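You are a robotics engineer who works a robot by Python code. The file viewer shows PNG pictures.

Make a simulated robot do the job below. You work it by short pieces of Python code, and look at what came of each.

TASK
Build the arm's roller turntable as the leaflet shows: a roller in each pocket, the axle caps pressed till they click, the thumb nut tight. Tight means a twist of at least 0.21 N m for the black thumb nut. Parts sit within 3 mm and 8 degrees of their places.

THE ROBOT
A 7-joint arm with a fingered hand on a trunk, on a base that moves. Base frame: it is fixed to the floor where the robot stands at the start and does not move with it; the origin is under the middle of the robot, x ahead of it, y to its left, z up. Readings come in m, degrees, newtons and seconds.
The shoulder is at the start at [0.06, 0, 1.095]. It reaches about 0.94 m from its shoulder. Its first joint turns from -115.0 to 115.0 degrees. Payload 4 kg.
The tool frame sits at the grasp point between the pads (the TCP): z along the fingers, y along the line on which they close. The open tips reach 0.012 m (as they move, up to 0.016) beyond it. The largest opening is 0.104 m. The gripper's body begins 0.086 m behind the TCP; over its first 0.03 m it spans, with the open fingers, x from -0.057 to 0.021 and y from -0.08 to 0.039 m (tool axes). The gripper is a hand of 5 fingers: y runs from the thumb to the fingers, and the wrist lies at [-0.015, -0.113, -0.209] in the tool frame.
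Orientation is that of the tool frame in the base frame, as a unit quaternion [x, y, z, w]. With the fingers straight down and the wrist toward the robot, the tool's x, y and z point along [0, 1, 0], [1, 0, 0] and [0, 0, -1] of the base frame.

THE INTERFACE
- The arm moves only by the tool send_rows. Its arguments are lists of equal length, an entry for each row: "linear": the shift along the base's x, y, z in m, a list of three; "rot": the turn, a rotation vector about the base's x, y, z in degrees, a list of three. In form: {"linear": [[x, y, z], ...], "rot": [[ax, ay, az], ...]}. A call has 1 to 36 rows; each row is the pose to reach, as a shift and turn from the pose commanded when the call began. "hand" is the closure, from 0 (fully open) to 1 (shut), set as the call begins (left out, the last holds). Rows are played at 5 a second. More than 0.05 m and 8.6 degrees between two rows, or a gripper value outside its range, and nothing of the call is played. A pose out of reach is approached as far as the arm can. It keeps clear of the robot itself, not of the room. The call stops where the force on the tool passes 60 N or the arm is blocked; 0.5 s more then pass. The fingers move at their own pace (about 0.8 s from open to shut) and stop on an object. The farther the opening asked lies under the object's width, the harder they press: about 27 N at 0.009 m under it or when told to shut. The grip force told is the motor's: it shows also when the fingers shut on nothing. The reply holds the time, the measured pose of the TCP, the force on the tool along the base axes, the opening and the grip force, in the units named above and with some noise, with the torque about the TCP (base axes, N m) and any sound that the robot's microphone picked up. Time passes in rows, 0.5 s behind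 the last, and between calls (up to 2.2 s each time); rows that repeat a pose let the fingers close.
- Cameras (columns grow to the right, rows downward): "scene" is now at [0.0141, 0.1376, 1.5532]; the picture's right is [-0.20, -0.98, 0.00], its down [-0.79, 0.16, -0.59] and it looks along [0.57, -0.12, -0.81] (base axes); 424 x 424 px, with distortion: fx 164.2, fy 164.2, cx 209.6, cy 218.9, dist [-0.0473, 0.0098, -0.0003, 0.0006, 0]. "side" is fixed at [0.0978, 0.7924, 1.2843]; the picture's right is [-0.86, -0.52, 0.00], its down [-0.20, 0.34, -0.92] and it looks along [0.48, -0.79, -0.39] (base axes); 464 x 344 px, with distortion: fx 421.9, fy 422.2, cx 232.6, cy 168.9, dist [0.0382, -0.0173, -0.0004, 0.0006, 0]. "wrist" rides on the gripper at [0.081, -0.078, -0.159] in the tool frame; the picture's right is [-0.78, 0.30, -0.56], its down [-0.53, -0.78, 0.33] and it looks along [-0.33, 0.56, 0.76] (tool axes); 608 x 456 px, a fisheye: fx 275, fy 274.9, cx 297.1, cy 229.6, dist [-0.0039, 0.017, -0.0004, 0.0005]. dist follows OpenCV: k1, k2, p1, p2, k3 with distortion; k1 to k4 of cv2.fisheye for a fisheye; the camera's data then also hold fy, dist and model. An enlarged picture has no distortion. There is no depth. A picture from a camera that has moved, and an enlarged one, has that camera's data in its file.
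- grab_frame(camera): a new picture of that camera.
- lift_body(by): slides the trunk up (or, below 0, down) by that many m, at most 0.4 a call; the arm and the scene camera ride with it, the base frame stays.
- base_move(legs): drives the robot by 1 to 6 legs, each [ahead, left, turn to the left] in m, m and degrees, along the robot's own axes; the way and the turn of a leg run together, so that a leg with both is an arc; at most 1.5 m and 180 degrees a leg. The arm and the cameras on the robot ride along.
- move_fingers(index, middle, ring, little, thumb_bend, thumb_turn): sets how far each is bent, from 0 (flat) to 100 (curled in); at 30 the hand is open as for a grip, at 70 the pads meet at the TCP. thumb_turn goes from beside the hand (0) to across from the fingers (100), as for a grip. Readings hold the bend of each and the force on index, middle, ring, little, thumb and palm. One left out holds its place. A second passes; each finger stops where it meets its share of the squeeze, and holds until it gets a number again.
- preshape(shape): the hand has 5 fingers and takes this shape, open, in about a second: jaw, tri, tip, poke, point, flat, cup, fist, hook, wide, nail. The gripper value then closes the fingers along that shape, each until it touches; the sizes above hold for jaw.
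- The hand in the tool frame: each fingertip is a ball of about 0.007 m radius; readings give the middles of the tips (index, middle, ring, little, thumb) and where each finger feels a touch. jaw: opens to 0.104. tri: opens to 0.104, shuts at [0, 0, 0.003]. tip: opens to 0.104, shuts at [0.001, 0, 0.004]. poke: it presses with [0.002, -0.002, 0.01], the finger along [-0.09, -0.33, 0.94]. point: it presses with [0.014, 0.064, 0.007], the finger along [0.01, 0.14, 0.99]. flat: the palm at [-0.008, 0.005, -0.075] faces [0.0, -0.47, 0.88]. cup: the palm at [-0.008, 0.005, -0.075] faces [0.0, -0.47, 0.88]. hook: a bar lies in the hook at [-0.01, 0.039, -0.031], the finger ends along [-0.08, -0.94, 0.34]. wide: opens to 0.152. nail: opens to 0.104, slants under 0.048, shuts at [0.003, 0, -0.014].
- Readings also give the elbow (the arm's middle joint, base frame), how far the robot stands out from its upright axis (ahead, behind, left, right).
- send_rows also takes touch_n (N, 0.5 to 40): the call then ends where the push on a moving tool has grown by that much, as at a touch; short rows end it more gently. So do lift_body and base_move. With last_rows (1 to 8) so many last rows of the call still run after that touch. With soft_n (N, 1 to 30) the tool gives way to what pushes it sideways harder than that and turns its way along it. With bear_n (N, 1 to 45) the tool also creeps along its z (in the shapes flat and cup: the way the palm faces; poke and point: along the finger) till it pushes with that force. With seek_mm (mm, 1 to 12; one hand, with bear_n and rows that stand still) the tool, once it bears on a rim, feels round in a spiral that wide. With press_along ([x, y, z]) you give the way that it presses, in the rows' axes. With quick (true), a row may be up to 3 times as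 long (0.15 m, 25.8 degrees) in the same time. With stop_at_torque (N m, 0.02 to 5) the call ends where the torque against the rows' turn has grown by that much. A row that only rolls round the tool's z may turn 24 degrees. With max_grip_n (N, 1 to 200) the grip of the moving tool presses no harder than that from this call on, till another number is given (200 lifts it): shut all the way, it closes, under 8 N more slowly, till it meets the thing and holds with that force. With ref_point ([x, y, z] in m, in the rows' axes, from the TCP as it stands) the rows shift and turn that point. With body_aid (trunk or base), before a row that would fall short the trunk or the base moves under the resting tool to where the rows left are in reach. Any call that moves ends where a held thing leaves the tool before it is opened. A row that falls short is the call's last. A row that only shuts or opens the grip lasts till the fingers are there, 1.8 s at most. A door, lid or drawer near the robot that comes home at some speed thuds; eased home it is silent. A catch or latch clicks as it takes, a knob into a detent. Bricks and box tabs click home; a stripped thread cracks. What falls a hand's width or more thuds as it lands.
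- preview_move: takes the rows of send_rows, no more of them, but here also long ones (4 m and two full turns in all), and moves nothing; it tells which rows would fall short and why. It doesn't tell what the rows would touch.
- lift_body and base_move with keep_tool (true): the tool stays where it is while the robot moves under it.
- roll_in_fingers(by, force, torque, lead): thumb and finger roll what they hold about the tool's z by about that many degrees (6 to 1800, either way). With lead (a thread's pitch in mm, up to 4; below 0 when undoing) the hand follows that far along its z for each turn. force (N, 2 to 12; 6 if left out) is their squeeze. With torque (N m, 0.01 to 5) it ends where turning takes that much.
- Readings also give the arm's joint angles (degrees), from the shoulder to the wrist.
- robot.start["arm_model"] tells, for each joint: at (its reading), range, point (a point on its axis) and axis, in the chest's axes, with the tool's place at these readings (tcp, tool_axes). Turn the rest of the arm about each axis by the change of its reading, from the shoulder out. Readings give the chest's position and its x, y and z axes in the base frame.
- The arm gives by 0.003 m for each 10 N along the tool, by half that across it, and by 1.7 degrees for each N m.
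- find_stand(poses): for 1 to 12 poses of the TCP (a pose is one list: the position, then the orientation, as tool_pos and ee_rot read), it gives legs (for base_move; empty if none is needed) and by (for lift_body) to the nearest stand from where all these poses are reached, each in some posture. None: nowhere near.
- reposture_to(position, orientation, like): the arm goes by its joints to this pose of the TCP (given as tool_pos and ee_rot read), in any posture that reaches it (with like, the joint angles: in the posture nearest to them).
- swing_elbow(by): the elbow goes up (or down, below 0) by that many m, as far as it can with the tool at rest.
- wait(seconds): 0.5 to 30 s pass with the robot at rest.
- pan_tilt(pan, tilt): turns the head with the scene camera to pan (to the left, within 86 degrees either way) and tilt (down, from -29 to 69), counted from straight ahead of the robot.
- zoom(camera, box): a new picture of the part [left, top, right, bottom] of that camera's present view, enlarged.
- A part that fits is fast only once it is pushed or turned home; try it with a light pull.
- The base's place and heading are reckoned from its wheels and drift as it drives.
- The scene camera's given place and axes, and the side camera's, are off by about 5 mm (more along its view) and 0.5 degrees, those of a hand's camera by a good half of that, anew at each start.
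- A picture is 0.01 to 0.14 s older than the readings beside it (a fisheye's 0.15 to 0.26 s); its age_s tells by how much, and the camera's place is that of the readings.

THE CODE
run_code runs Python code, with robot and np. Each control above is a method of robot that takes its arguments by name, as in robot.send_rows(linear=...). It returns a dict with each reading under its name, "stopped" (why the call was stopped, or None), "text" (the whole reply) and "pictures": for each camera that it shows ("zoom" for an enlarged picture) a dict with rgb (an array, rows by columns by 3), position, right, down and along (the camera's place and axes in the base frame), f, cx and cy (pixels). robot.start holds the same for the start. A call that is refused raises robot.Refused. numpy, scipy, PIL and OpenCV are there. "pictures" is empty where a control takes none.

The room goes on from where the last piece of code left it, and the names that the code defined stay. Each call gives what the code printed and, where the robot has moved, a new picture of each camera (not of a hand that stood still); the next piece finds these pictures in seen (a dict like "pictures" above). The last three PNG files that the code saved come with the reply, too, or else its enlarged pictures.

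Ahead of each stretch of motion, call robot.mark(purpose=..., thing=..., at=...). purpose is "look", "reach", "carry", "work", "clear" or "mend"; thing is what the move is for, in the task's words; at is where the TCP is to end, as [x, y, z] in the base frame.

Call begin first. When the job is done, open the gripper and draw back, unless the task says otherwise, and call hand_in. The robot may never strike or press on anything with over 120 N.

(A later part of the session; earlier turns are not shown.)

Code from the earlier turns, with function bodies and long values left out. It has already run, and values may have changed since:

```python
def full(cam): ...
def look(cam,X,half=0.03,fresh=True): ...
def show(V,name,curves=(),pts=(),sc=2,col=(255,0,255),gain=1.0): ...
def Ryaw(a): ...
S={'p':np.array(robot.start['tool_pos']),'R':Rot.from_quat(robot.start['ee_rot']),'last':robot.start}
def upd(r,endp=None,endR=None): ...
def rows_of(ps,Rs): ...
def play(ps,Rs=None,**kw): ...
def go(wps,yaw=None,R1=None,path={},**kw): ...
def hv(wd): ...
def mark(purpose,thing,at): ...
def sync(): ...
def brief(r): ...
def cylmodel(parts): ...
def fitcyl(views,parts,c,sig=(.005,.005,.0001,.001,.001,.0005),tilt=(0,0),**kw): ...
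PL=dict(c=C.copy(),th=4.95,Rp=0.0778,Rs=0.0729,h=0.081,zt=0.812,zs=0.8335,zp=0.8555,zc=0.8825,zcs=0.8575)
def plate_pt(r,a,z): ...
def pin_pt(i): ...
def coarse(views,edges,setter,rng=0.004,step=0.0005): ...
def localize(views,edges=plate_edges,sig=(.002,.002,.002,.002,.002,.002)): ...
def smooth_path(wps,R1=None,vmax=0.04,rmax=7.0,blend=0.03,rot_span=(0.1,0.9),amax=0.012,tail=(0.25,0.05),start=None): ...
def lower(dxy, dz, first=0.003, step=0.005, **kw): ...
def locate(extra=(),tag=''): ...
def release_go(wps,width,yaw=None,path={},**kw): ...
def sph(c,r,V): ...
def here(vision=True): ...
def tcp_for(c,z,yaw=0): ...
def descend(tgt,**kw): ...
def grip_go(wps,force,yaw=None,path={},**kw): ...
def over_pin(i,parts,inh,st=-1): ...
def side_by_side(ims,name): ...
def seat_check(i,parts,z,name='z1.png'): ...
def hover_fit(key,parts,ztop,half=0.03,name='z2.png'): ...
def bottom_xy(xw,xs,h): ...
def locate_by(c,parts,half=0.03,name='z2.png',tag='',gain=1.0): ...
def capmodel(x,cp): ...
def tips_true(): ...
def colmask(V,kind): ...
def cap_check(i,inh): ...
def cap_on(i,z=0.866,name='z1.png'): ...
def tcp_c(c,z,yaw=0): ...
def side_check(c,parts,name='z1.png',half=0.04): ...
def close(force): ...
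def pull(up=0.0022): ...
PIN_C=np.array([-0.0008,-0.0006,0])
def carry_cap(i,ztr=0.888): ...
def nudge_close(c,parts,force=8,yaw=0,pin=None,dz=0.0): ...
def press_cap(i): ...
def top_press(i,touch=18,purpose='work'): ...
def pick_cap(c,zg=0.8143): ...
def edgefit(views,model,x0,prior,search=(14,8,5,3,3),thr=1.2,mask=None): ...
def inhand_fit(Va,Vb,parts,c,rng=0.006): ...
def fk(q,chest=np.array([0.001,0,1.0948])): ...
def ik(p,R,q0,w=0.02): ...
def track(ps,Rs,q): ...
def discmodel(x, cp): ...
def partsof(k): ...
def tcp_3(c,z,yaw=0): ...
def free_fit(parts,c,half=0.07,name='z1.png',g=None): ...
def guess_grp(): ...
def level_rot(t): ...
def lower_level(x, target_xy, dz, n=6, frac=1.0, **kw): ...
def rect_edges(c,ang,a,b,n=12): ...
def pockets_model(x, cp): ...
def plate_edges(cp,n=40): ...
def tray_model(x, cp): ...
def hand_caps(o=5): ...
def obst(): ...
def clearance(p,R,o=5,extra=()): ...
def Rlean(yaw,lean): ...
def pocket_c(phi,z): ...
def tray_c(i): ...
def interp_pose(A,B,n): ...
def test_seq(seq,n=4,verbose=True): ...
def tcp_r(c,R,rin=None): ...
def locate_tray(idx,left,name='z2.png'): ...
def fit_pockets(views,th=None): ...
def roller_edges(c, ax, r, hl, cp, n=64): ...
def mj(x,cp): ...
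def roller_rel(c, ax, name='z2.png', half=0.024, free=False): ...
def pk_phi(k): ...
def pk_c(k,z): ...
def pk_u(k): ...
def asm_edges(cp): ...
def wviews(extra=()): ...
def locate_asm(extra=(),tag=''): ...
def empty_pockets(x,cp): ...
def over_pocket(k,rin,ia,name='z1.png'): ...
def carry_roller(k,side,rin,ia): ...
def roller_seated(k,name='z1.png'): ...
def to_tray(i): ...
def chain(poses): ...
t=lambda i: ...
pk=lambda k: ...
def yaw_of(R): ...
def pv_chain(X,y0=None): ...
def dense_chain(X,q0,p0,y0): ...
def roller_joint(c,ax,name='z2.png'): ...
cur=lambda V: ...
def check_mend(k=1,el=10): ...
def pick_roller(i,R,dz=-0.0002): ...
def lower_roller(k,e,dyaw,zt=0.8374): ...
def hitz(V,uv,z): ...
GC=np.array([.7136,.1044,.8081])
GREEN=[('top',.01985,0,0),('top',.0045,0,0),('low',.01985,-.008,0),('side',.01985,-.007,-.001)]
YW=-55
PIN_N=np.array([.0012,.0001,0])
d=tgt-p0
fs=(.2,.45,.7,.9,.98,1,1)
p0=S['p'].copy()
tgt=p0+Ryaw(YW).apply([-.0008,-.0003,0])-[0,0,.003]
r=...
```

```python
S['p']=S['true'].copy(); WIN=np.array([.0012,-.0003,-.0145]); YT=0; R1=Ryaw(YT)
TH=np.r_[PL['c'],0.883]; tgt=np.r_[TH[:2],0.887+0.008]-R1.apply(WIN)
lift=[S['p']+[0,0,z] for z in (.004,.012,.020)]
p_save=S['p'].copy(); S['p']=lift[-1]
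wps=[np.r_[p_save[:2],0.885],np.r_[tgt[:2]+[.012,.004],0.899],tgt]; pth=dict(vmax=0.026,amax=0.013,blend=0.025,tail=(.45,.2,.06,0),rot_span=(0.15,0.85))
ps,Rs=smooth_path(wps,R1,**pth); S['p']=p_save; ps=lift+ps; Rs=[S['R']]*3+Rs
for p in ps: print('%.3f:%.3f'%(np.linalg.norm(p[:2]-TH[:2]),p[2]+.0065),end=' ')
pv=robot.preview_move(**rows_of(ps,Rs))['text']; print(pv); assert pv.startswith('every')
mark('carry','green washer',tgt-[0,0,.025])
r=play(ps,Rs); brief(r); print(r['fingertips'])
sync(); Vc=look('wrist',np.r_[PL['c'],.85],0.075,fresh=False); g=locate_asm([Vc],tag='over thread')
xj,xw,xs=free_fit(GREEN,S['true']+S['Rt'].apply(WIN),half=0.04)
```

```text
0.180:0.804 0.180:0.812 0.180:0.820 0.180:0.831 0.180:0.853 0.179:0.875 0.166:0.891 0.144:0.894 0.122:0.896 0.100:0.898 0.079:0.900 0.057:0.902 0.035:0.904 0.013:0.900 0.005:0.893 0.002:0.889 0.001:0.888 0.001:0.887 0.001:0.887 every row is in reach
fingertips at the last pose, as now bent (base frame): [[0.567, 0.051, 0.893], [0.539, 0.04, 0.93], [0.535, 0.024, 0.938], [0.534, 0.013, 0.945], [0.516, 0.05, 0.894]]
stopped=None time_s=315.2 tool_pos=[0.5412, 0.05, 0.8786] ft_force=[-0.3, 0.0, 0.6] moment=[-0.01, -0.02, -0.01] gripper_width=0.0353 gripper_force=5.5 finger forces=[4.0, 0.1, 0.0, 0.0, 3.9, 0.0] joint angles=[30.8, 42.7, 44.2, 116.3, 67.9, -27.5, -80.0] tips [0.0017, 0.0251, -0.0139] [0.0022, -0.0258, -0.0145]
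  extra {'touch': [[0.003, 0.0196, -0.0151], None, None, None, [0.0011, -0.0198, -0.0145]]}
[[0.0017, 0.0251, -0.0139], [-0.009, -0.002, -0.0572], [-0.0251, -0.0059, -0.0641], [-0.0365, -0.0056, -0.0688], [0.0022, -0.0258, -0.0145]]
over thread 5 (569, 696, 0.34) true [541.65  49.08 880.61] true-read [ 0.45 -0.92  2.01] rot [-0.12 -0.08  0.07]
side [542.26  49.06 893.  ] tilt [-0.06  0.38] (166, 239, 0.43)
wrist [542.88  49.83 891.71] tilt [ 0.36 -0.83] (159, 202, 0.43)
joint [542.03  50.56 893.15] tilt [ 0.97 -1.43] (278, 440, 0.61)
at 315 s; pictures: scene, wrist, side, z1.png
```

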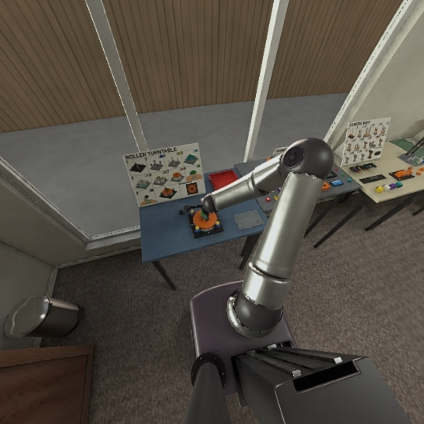

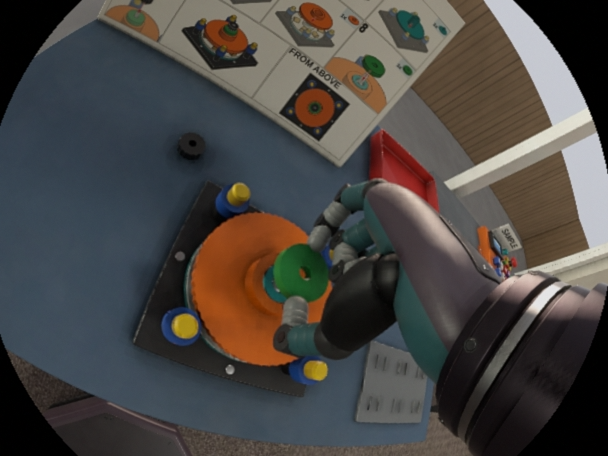

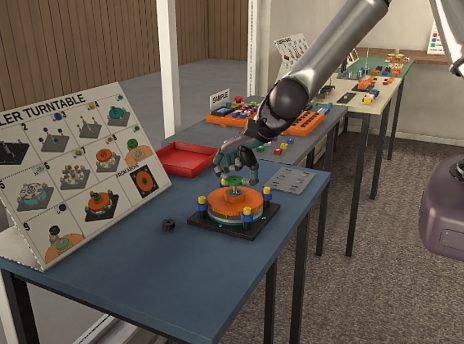

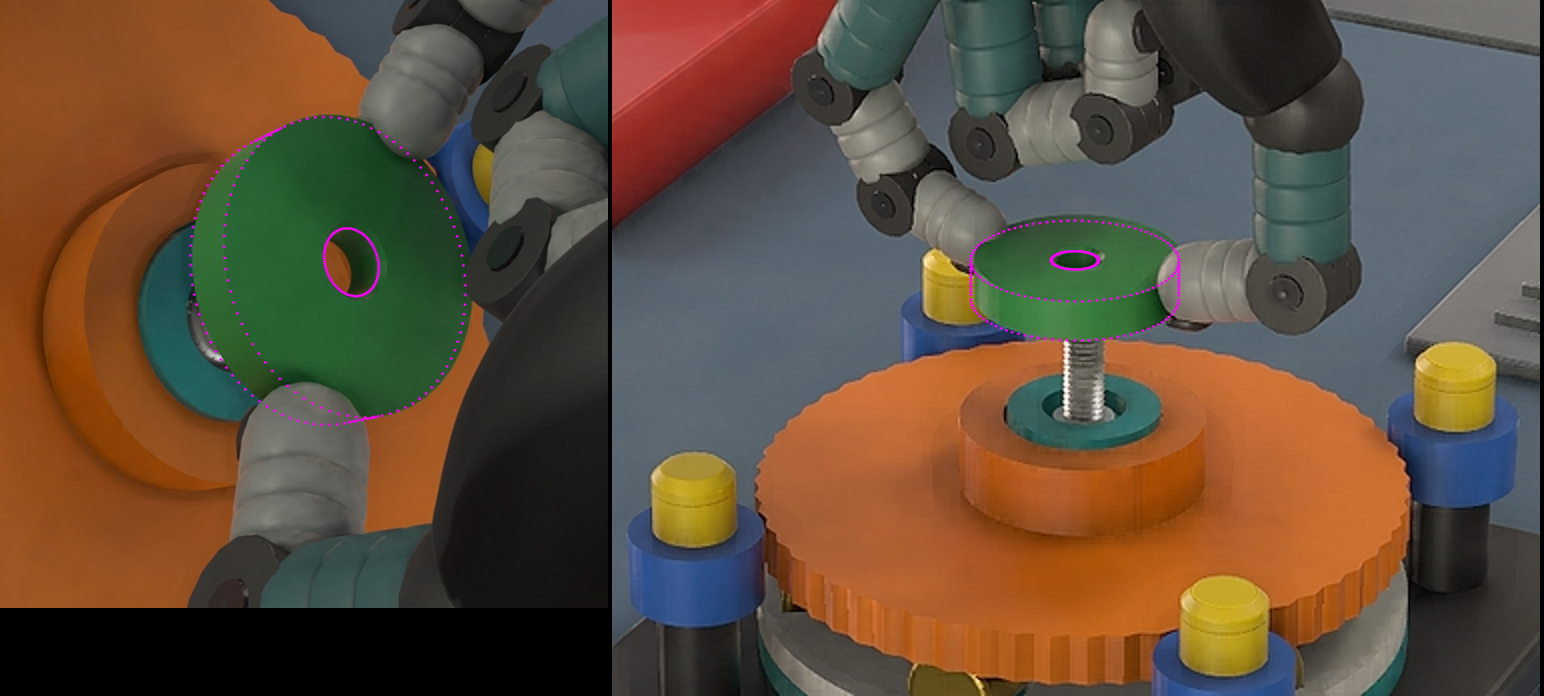

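```python
sync(); full('wrist'); Vc=look('wrist',np.r_[PL['c'],.85],0.075,fresh=False); g=locate_asm([Vc],tag='over thread')
c0=np.array([.5422,.0493,.8932])
Va=look('wrist',c0-[0,0,.004],0.028,fresh=False); Va.grp=g; Vb=look('side',c0-[0,0,.012],0.02)
for z in (.8922,.8932,.8942):
    x,q=fitcyl([Va],GREEN,np.r_[c0[:2],z],sig=(.003,.003,.00001,.03,.03,.0003),search=(14,8,5,3,3)); print('wrist',(x[:3]*1000).round(2),np.degrees(x[3:5]).round(2),x[5]*1000,q)
    x2,q=fitcyl([Vb],GREEN,np.r_[c0[:2],z],sig=(.003,.003,.00001,.03,.03,.0003),search=(14,8,5,3,3)); print('side ',(x2[:3]*1000).round(2),np.degrees(x2[3:5]).round(2),x2[5]*1000,q)
xj,q=fitcyl([Va,Vb],GREEN,c0,sig=(.003,.003,.003,.03,.03,.0003),search=(14,8,5,3,3)); print('joint',(xj[:3]*1000).round(2),np.degrees(xj[3:5]).round(2),xj[5]*1000,q)
THR=[('side',.004,-.02,-.004)]; xt,q=fitcyl([Vb],THR,TH,sig=(.002,.002,.00001,.00001,.00001,.0003),search=(5,3,3)); print('thread',xt*1000,q)
side_by_side([show(Va,None,curves=[cylmodel(GREEN)(xj,Va.pose()[1])[0]],gain=1.5,sc=1),show(Vb,None,curves=[cylmodel(GREEN)(xj,Vb.pose()[1])[0],cylmodel(THR)(xt,Vb.pose()[1])[0]],gain=1.2,sc=2)],'z1.png')
```

```text
over thread 5 (564, 691, 0.35) true [541.65  49.07 880.62] true-read [ 0.45 -0.93  2.02] rot [-0.11 -0.08  0.07]
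wrist [542.62  50.13 892.2 ] [ 0.48 -0.79] -0.06390087047853982 (146, 205, 0.57)
side  [543.07  48.31 892.2 ] [-0.52 -0.48] -0.42043861792932263 (183, 244, 0.34)
wrist [542.46  50.25 893.2 ] [-0.27  0.3 ] 0.12074971520717923 (136, 202, 0.47)
side  [541.93  50.17 893.2 ] [-0.46 -0.5 ] -0.45134660075374394 (183, 243, 0.33)
wrist [541.92  50.81 894.2 ] [-0.25  0.34] -0.02388846899813323 (136, 206, 0.47)
side  [540.79  52.02 894.2 ] [-0.36 -0.51] -0.4672971267203477 (181, 242, 0.36)
joint [541.95  50.78 893.43] [ 0.59 -1.01] -0.12481904496714687 (262, 452, 0.71)
thread [540.6525  49.3259 883.       0.       0.      -0.1392] (20, 20, 0.04)
at 315 s; pictures: z1.png
```

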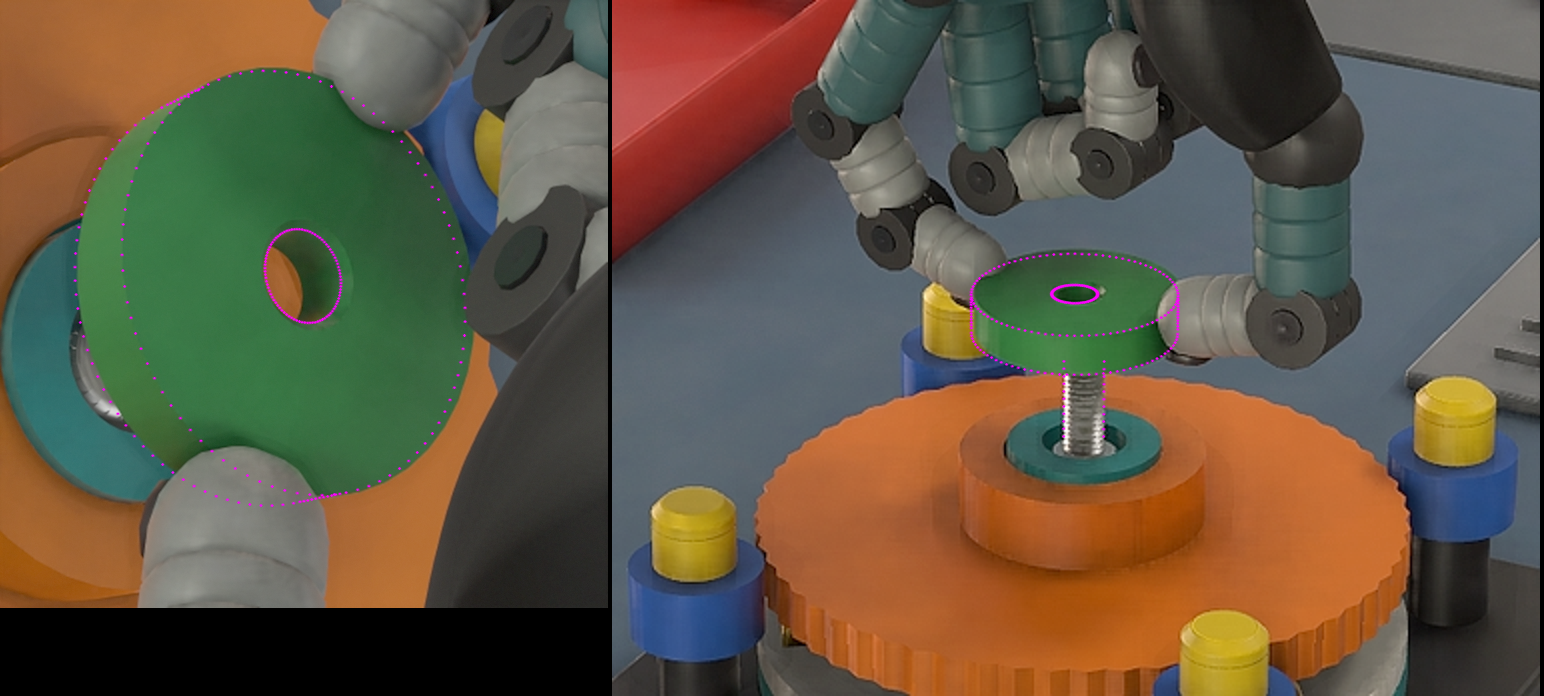

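```python
GREEN=[('top',.0198,0,0),('top',.0043,-.001,0),('low',.0198,-.008,0),('side',.0198,-.007,-.001)]
TH=np.array([.5407,.04935,.883])
def washer_rel(c0,name='z1.png'):
    sync(); full('wrist'); Vc=look('wrist',np.r_[PL['c'],.85],0.075,fresh=False); g=locate_asm([Vc],tag='washer')
    Va=look('wrist',c0-[0,0,.004],0.028,fresh=False); Va.grp=g; Vb=look('side',c0-[0,0,.012],0.02)
    for n_,V in (('wrist',Va),('side',Vb)):
        x,q=fitcyl([V],GREEN,c0,sig=(.003,.003,.00001,.02,.02,.0001),search=(14,8,5,3,3)); print(n_,(x[:3]*1000).round(2),np.degrees(x[3:5]).round(2),q)
    xj,q=fitcyl([Va,Vb],GREEN,c0,sig=(.003,.003,.003,.02,.02,.0001),search=(14,8,5,3,3)); print('joint',(xj[:3]*1000).round(2),np.degrees(xj[3:5]).round(2),q,'to go',((TH-xj[:3])*1000).round(2)[:2],'in hand',(S['Rt'].inv().apply(xj[:3]-S['true'])*1000).round(2))
    side_by_side([show(Va,None,curves=[cylmodel(GREEN)(xj,Va.pose()[1])[0]],gain=1.5,sc=1),show(Vb,None,curves=[cylmodel(GREEN)(xj,Vb.pose()[1])[0],cylmodel(THR)(np.r_[TH,0,0,0],Vb.pose()[1])[0]],gain=1.2,sc=2)],name)
    return xj
xj=washer_rel(np.array([.5423,.0503,.8933]),name='z2.png')
S['p']=S['true'].copy(); p0=S['p'].copy(); d=np.r_[(TH-xj[:3])[:2],0]; print(d*1000)
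mark('carry','green washer',p0+d-[0,0,.023])
r=play([p0+d*.6-[0,0,.0003],p0+d-[0,0,.0008],p0+d-[0,0,.001],p0+d-[0,0,.001]],touch_n=2.5); brief(r)
xj=washer_rel(xj[:3]+d-[0,0,.001])
```

```text
washer 5 (566, 701, 0.35) true [541.65  49.07 880.61] true-read [ 0.45 -0.93  2.01] rot [-0.11 -0.07  0.07]
wrist [542.45  50.26 893.3 ] [-0.34  0.35] (179, 223, 0.46)
side [542.34  49.36 893.3 ] [-0.27  0.75] (199, 241, 0.45)
joint [542.07  50.65 894.02] [-0.37  0.3 ] (341, 464, 0.6) to go [-1.37 -1.3 ] in hand [  1.43   0.37 -13.43]
[-1.365  -1.3017  0.    ]
stopped=None time_s=316.3 tool_pos=[0.541, 0.0476, 0.8785] ft_force=[0.2, -0.6, -0.2] moment=[-0.01, 0.01, 0.0] gripper_width=0.0353 gripper_force=5.5 finger forces=[4.0, 0.0, 0.0, 0.1, 3.9, 0.0] joint angles=[31.1, 42.8, 44.2, 116.4, 67.3, -27.4, -79.6] tips [0.0017, 0.0251, -0.0139] [0.0022, -0.0258, -0.0145]
  extra {'touch': [[0.0033, 0.0202, -0.0141], None, None, None, [0.0017, -0.0199, -0.0135]]}
washer 5 (556, 695, 0.34) true [540.37  47.05 879.24] true-read [-0.63 -0.55  0.74] rot [-0.16 -0.11 -0.01]
wrist [540.61  48.81 893.02] [-0.77  0.32] (190, 223, 0.32)
side [540.54  48.46 893.03] [-0.17  0.39] (180, 238, 0.33)
joint [540.46  48.95 893.27] [-0.48  0.27] (354, 458, 0.41) to go [0.24 0.4 ] in hand [  1.74   0.05 -14.05]
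at 316 s; pictures: scene, wrist, side, z2.png, z1.png
```

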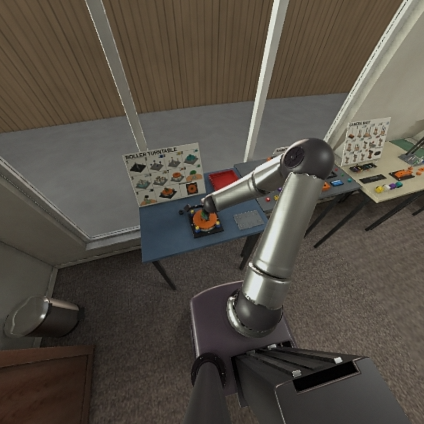

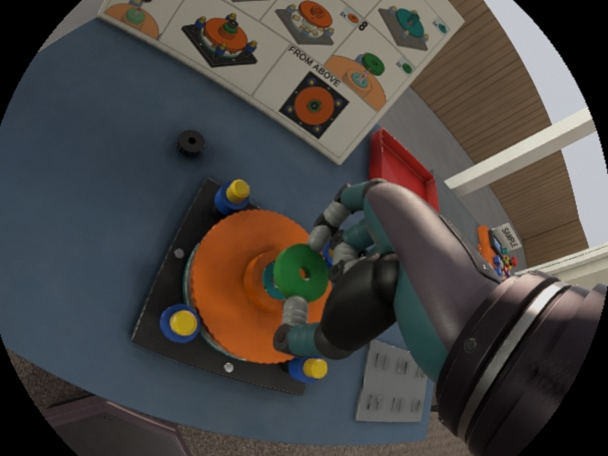

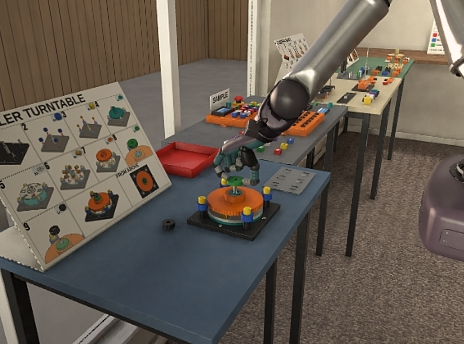

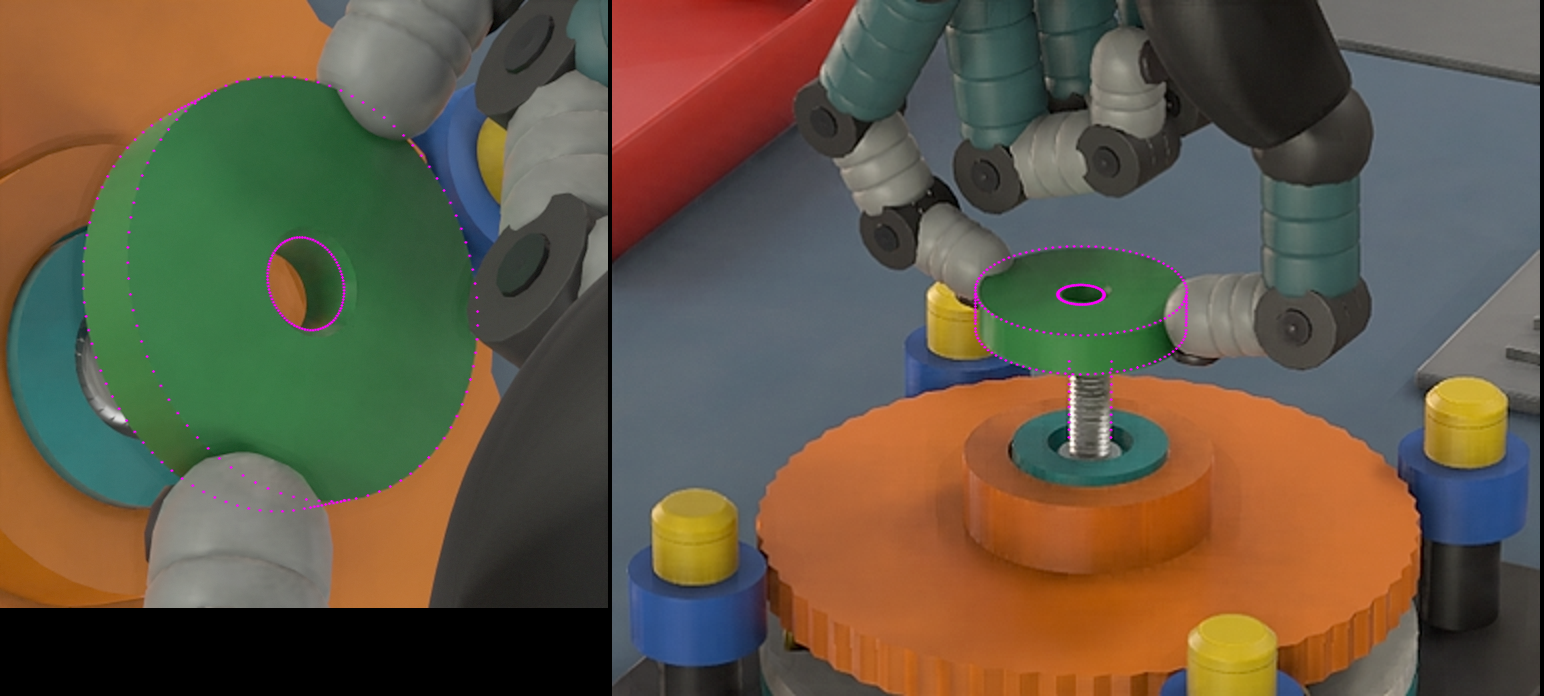

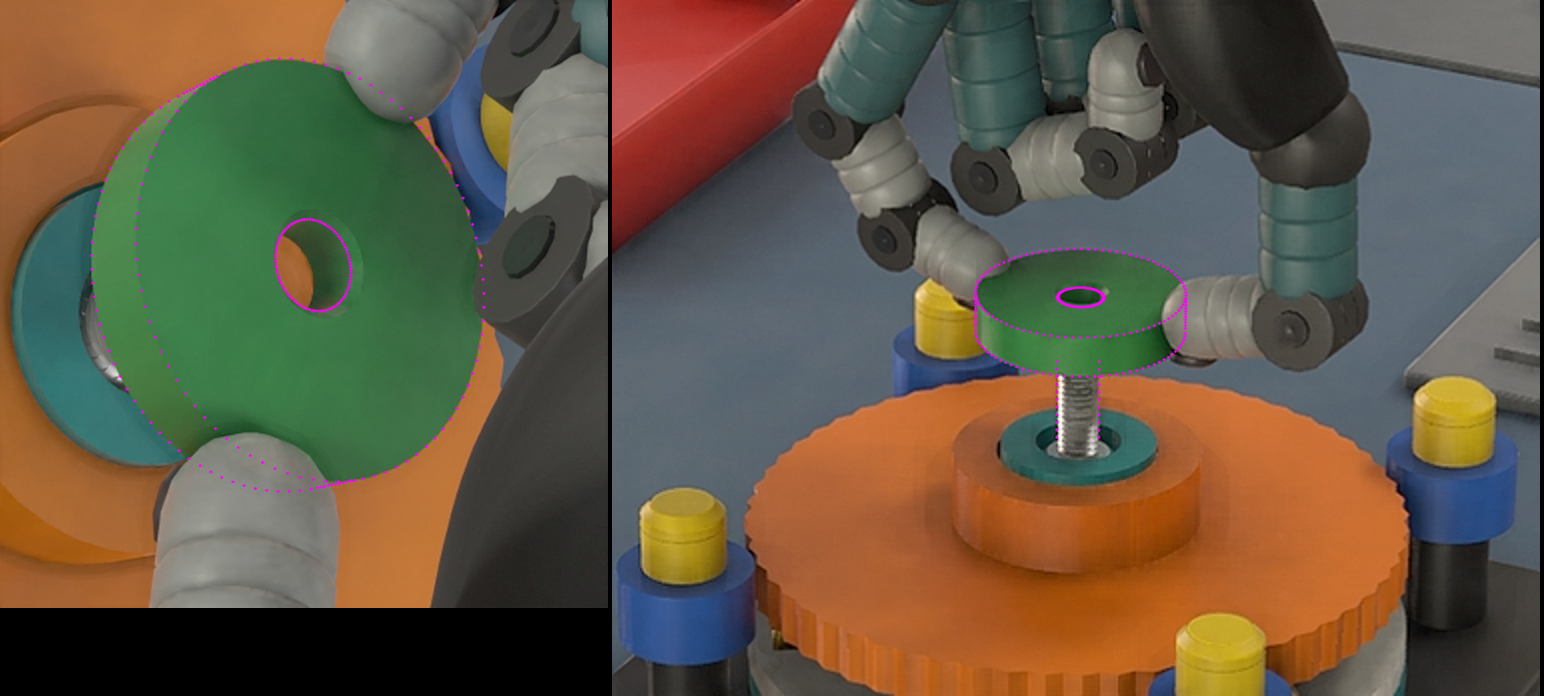

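```python
S['p']=S['true'].copy(); p0=S['p'].copy(); d=np.array([.0001,.0004,0])
zs=[.0015,.003,.0045,.0065,.009,.0125,.016,.019,.0215,.023,.0238]
mark('carry','green washer',p0+d-[0,0,.0233])
r=play([p0+d-[0,0,z] for z in zs],touch_n=3); brief(r)
drop=0.8785-r['tool_pos'][2]; print('drop',drop)
xj=washer_rel(xj[:3]-[0,0,drop])
```

```text
stopped=None time_s=318.9 tool_pos=[0.5411, 0.0484, 0.855] ft_force=[1.4, -0.5, -0.3] moment=[0.02, 0.03, 0.03] gripper_width=0.0352 gripper_force=5.0 finger forces=[4.4, 0.0, 0.0, 0.0, 3.7, 0.0] joint angles=[31.6, 47.8, 44.6, 116.5, 59.1, -30.5, -74.7] tips [0.0017, 0.0251, -0.0139] [0.0022, -0.0258, -0.0145]
  extra {'touch': [[0.0032, 0.0196, -0.0136], None, None, None, [0.0009, -0.0205, -0.0154]]}
drop 0.023499999999999965
washer 5 (605, 784, 0.46) true [540.    47.18 856.53] true-read [-1.1  -1.22  1.53] rot [-0.23 -0.04 -0.01]
wrist [540.51  48.72 869.77] [-0.54 -0.28] (163, 224, 0.39)
side [540.76  48.44 869.77] [-0.43  0.53] (169, 227, 0.52)
joint [540.27  48.94 870.16] [-0.55 -0.23] (339, 455, 0.45) to go [0.43 0.41] in hand [  1.55   0.34 -13.65]
at 319 s; pictures: scene, wrist, side, z1.png
```

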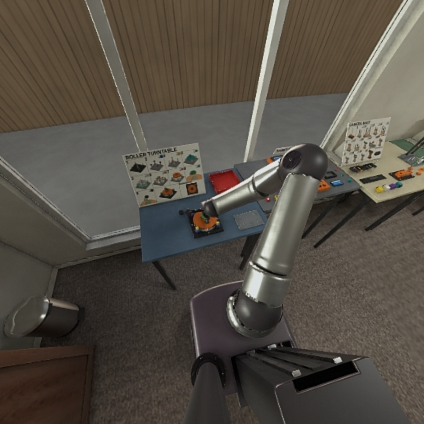

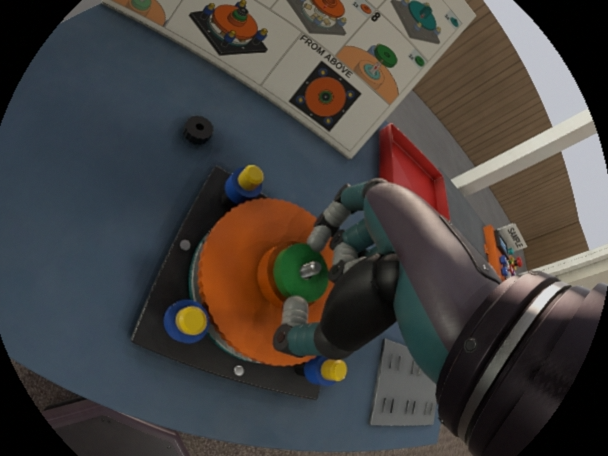

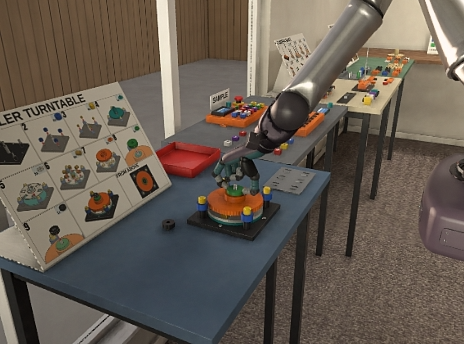

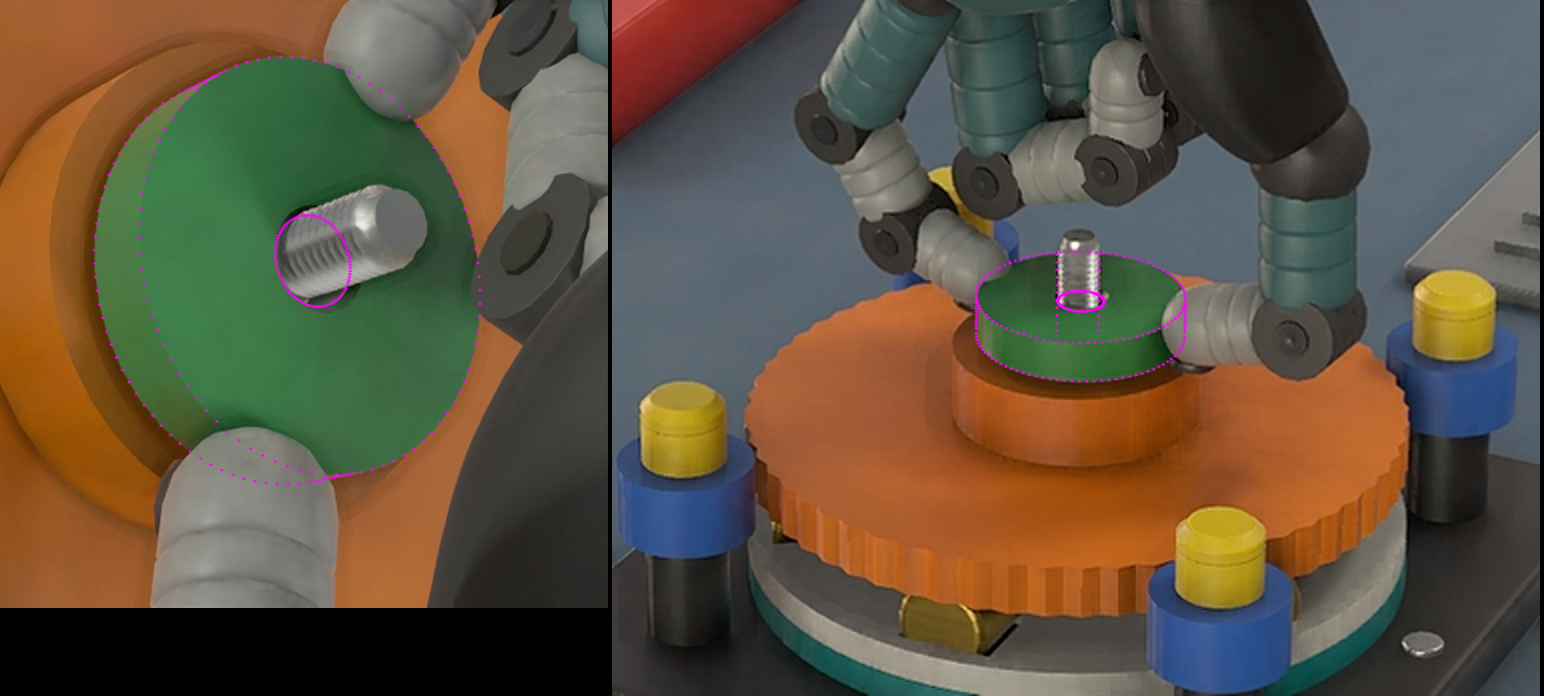

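```python
NC=np.array([.6373,.1727,.8154]); NUT=[('top',.0141,0,0),('top',.0042,0,0),('low',.0141,-.0096,0),('side',.0141,-.009,-.001)]
YN=0; S['p']=S['true'].copy(); gN=np.r_[(NC-Ryaw(YN).apply(np.r_[PIN_C[:2],0]))[:2],0.8143]
print('clear at nut',clearance(gN,Ryaw(YN),o=12,extra=[('platter',PL['c'],.064,.8465)]))
g2=gN+[0,0,0.024]; wps=[np.r_[S['p'][:2],0.900],np.r_[g2[:2],0.895],g2]
pth=dict(vmax=0.03,amax=0.009,blend=0.018,tail=(.3,.05))
ps,Rs=smooth_path(wps,Ryaw(YN),**pth); print(np.array(ps).round(3))
pv=robot.preview_move(**rows_of(ps,Rs))['text']; print(pv); assert pv.startswith('every')
mark('clear','green washer',wps[0])
r=play([S['p']]*2+ps[:3],hand=hv(0.046)); brief(r) if False else None
```

```text
clear at nut (np.float64(34.1), 'little0-blue0')
[[0.54  0.047 0.865]
 [0.54  0.047 0.882]
 [0.549 0.059 0.899]
 [0.566 0.081 0.899]
 [0.584 0.103 0.898]
 [0.601 0.126 0.897]
 [0.618 0.148 0.896]
 [0.635 0.17  0.891]
 [0.638 0.174 0.867]
 [0.638 0.174 0.85 ]
 [0.638 0.174 0.841]
 [0.638 0.174 0.839]
 [0.638 0.174 0.838]]
every row is in reach
fingertips at the last pose, as now bent (base frame): [[0.664, 0.176, 0.85], [0.637, 0.165, 0.893], [0.633, 0.15, 0.9], [0.633, 0.138, 0.906], [0.613, 0.176, 0.851]]
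at 321 s; pictures: scene, wrist, side
```

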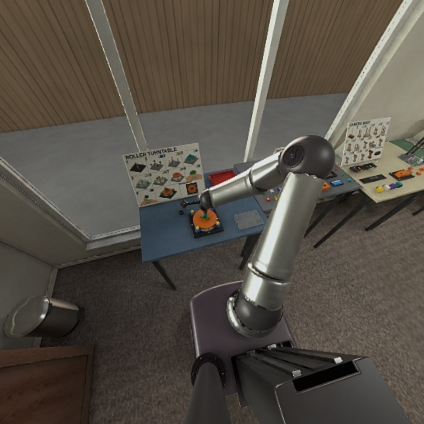

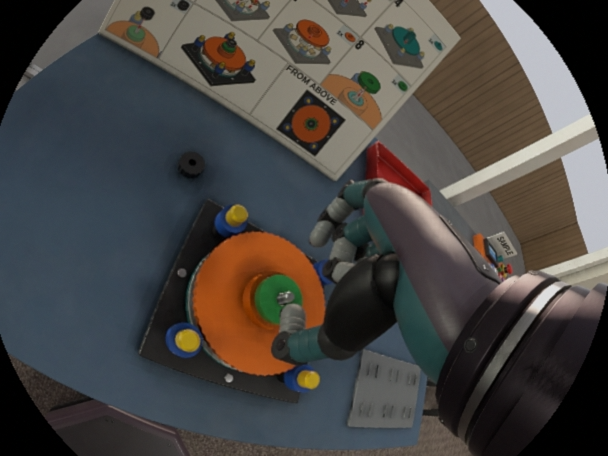

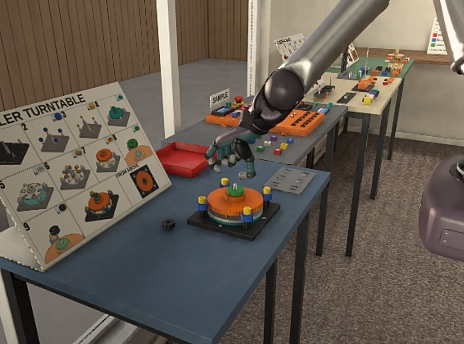

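```python
print(S['p'],S['last']['tool_pos'])
mark('reach','thumb nut',gN)
r=go([np.r_[g2[:2],0.89],g2],path=dict(vmax=0.03,amax=0.01,blend=0.03,tail=(.3,.05))); brief(r)
r=robot.preshape(shape='tip'); upd(r); brief(r); print(r['fingertips'])
q=locate_by(NC,NUT,half=0.03,tag='nut',gain=2)
print('nut in hand',S['Rm'].inv().apply(NC-S['true'])*1000)
side_check(NC,NUT,half=0.04)
```

```text
[0.5489 0.0587 0.8993] [0.5503, 0.0596, 0.8995]
stopped=None time_s=323.7 tool_pos=[0.6383, 0.1744, 0.8369] ft_force=[0.6, 0.6, 1.1] moment=[-0.01, -0.01, 0.01] gripper_width=0.046 gripper_force=0.0 finger forces=[0.0, 0.1, 0.1, 0.0, 0.0, 0.0] joint angles=[8.4, 59.1, 40.1, 90.6, 78.6, -35.8, -88.1] tips [0.0006, 0.0304, -0.0128] [0.0024, -0.0311, -0.0157]
stopped=None time_s=324.6 tool_pos=[0.6385, 0.1744, 0.837] ft_force=[-0.5, -1.4, 0.1] moment=[-0.01, 0.04, 0.01] gripper_width=0.0927 gripper_force=0.1 finger forces=[0.0, 0.0, 0.1, 0.0, 0.0, 0.0] joint angles=[8.4, 59.1, 40.1, 90.6, 78.6, -35.8, -88.1] tips [-0.0002, 0.0552, 0.0032] [0.0004, -0.059, 0.0019]
[[-0.0002, 0.0552, 0.0032], [-0.0087, -0.0041, -0.0471], [-0.0249, -0.0073, -0.056], [-0.0361, -0.0082, -0.0614], [0.0004, -0.059, 0.0019]]
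nut true [637.2812 173.2537 837.2545] true-read [-1.22 -1.15  0.25] (107, 239, 1.11)
nut in hand [-0.282  -0.0909 21.8596]
at 325 s; pictures: scene, wrist, side, z2.png, z1.png
```

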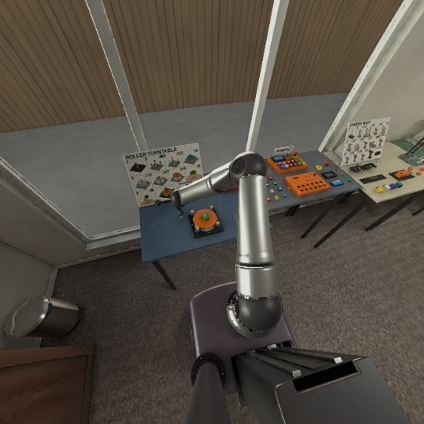

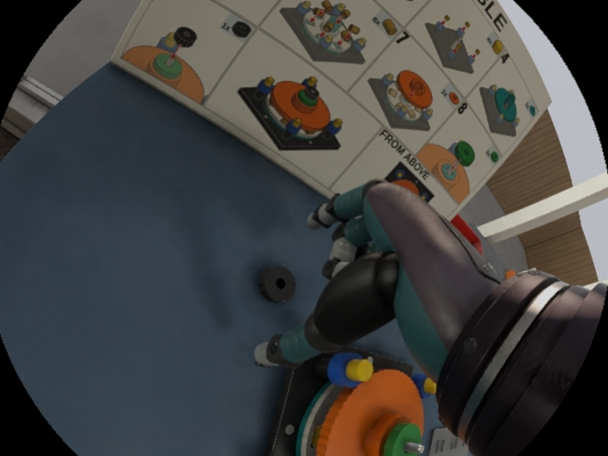

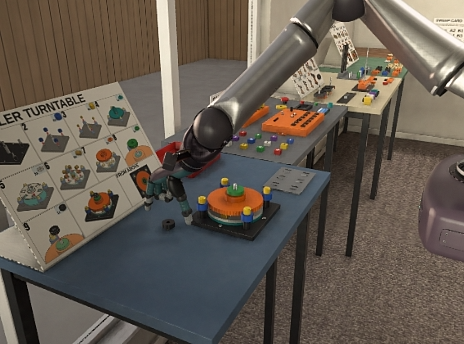

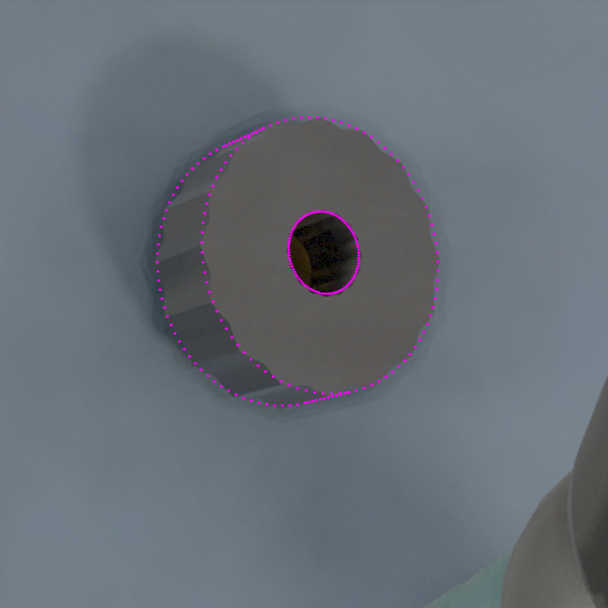

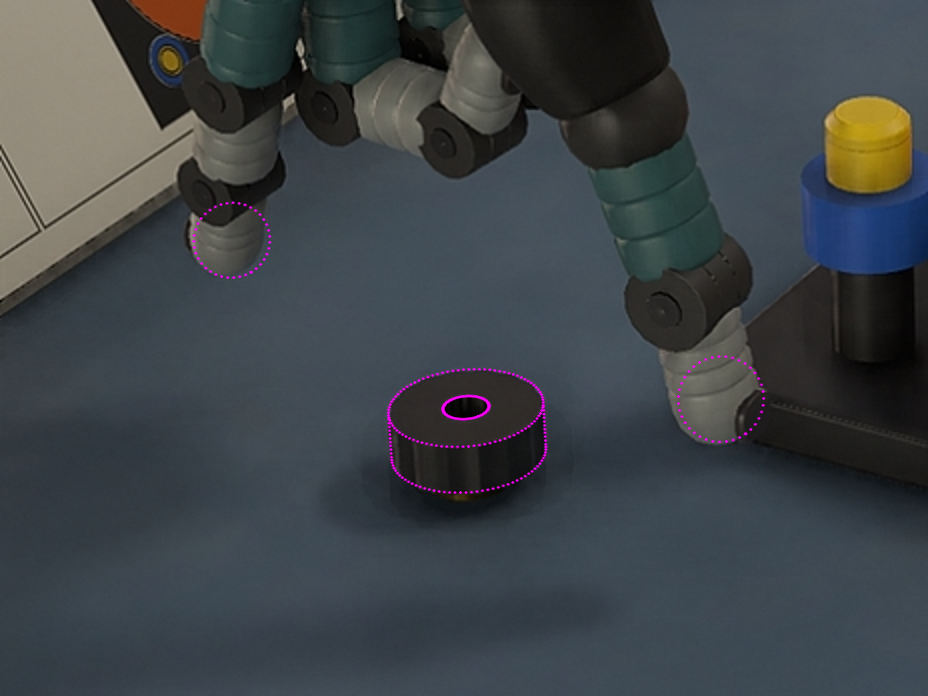

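```python
PIN_T=np.array([-.0005,-.0009,0]); S['p']=S['true'].copy(); p0=S['p'].copy(); tgt=np.r_[(NC-Ryaw(YN).apply(PIN_T))[:2],0.8145]; d=tgt-p0; print(d*1000)
mark('reach','thumb nut',tgt)
fs=(.1,.28,.5,.72,.9,.98,1,1)
r=play([p0+np.r_[d[:2]*min(1,f*2),d[2]*f] for f in fs],hand=hv(0.038),touch_n=3.5); brief(r); print(r['fingertips'])
q=locate_by(NC,NUT,half=0.03,tag='nut',gain=2)
print('nut in hand',S['Rm'].inv().apply(NC-S['true'])*1000)
side_check(NC,NUT,half=0.03)
```

```text
[  0.9188  -0.0537 -22.7545]
stopped=None time_s=326.5 tool_pos=[0.6414, 0.1737, 0.8156] ft_force=[0.1, 0.5, 0.6] moment=[-0.01, -0.02, 0.01] gripper_width=0.039 gripper_force=0.0 finger forces=[0.1, 0.0, 0.0, 0.1, 0.1, 0.0] joint angles=[8.2, 62.4, 39.7, 89.6, 74.4, -35.8, -85.4] tips [-0.0003, 0.0255, 0.0038] [0.0004, -0.0274, 0.0031]
[[-0.0003, 0.0255, 0.0038], [-0.0087, -0.0041, -0.0471], [-0.0253, -0.0075, -0.0559], [-0.0373, -0.0086, -0.0612], [0.0004, -0.0274, 0.0031]]
nut true [638.9299 172.7381 815.5147] true-read [-2.47 -0.96 -0.09] (91, 236, 1.31)
nut in hand [-0.0289 -1.6303  0.111 ]
at 327 s; pictures: scene, wrist, side, z2.png, z1.png
```

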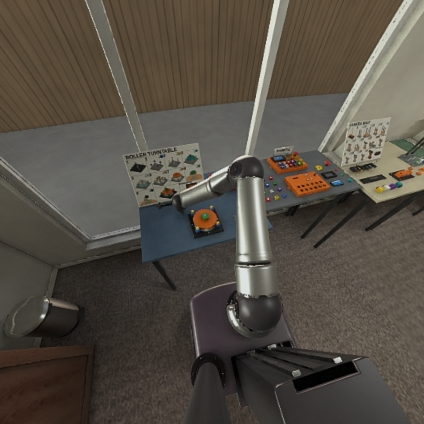

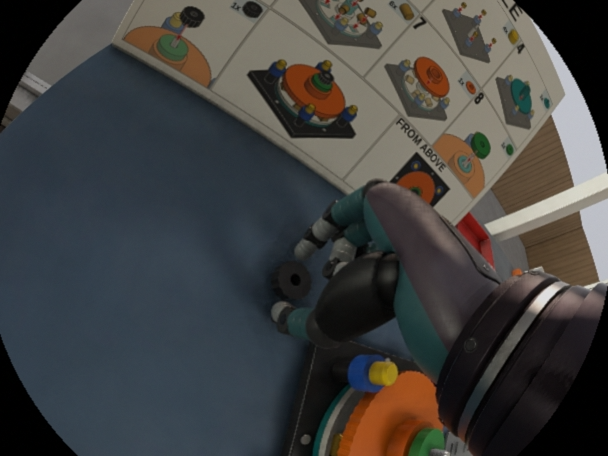

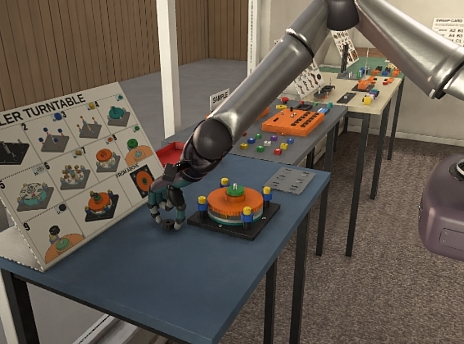

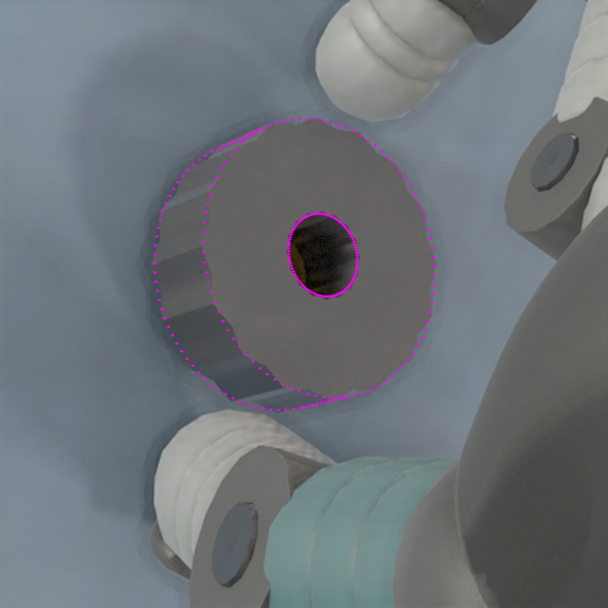

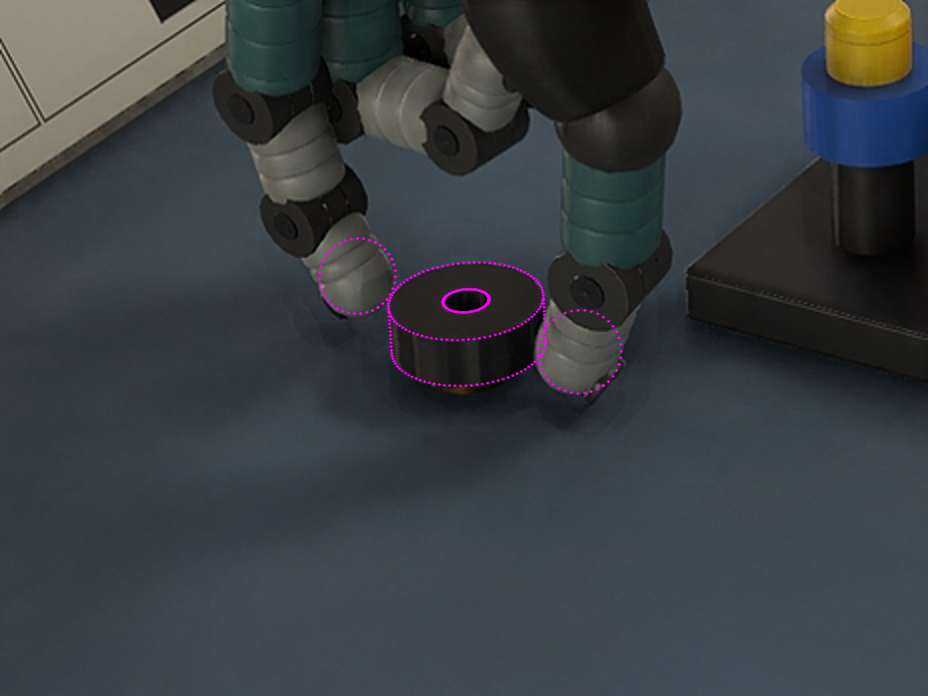

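```python
S['p']=S['true'].copy(); tgt=S['p']+[-.0005,0,-.0009]
mark('reach','thumb nut',tgt)
r=play([tgt]*4,hand=1.0,max_grip_n=7.9); brief(r); print(r['fingertips'])
q=locate_by(NC,NUT,half=0.03,tag='nut',gain=2)
print('nut in hand',S['Rm'].inv().apply(NC-S['true'])*1000)
side_check(NC,NUT,half=0.03)
```

```text
stopped=None time_s=328.0 tool_pos=[0.6392, 0.1738, 0.8133] ft_force=[0.1, 0.3, -0.2] moment=[-0.02, 0.02, 0.0] gripper_width=0.0263 gripper_force=8.1 finger forces=[5.8, 0.0, 0.0, 0.1, 5.8, 0.1] joint angles=[8.0, 62.5, 39.6, 89.7, 74.1, -35.9, -85.0] tips [-0.0005, 0.0188, 0.0042] [0.0001, -0.0194, 0.0022]
  extra {'mean force': [0.13, 0.14, 0.35], 'touch': [[0.001, 0.0138, 0.0034], None, None, None, [-0.0002, -0.0127, 0.0026]]}
[[-0.0005, 0.0188, 0.0042], [-0.0093, -0.004, -0.0508], [-0.0248, -0.007, -0.0587], [-0.0351, -0.0078, -0.0647], [0.0001, -0.0194, 0.0022]]
nut true [636.9531 173.6901 813.6054] true-read [-2.25 -0.11  0.31] (101, 229, 1.19)
nut in hand [-1.0132  0.3455 -1.7819]
at 328 s; pictures: scene, wrist, side, z2.png, z1.png
```

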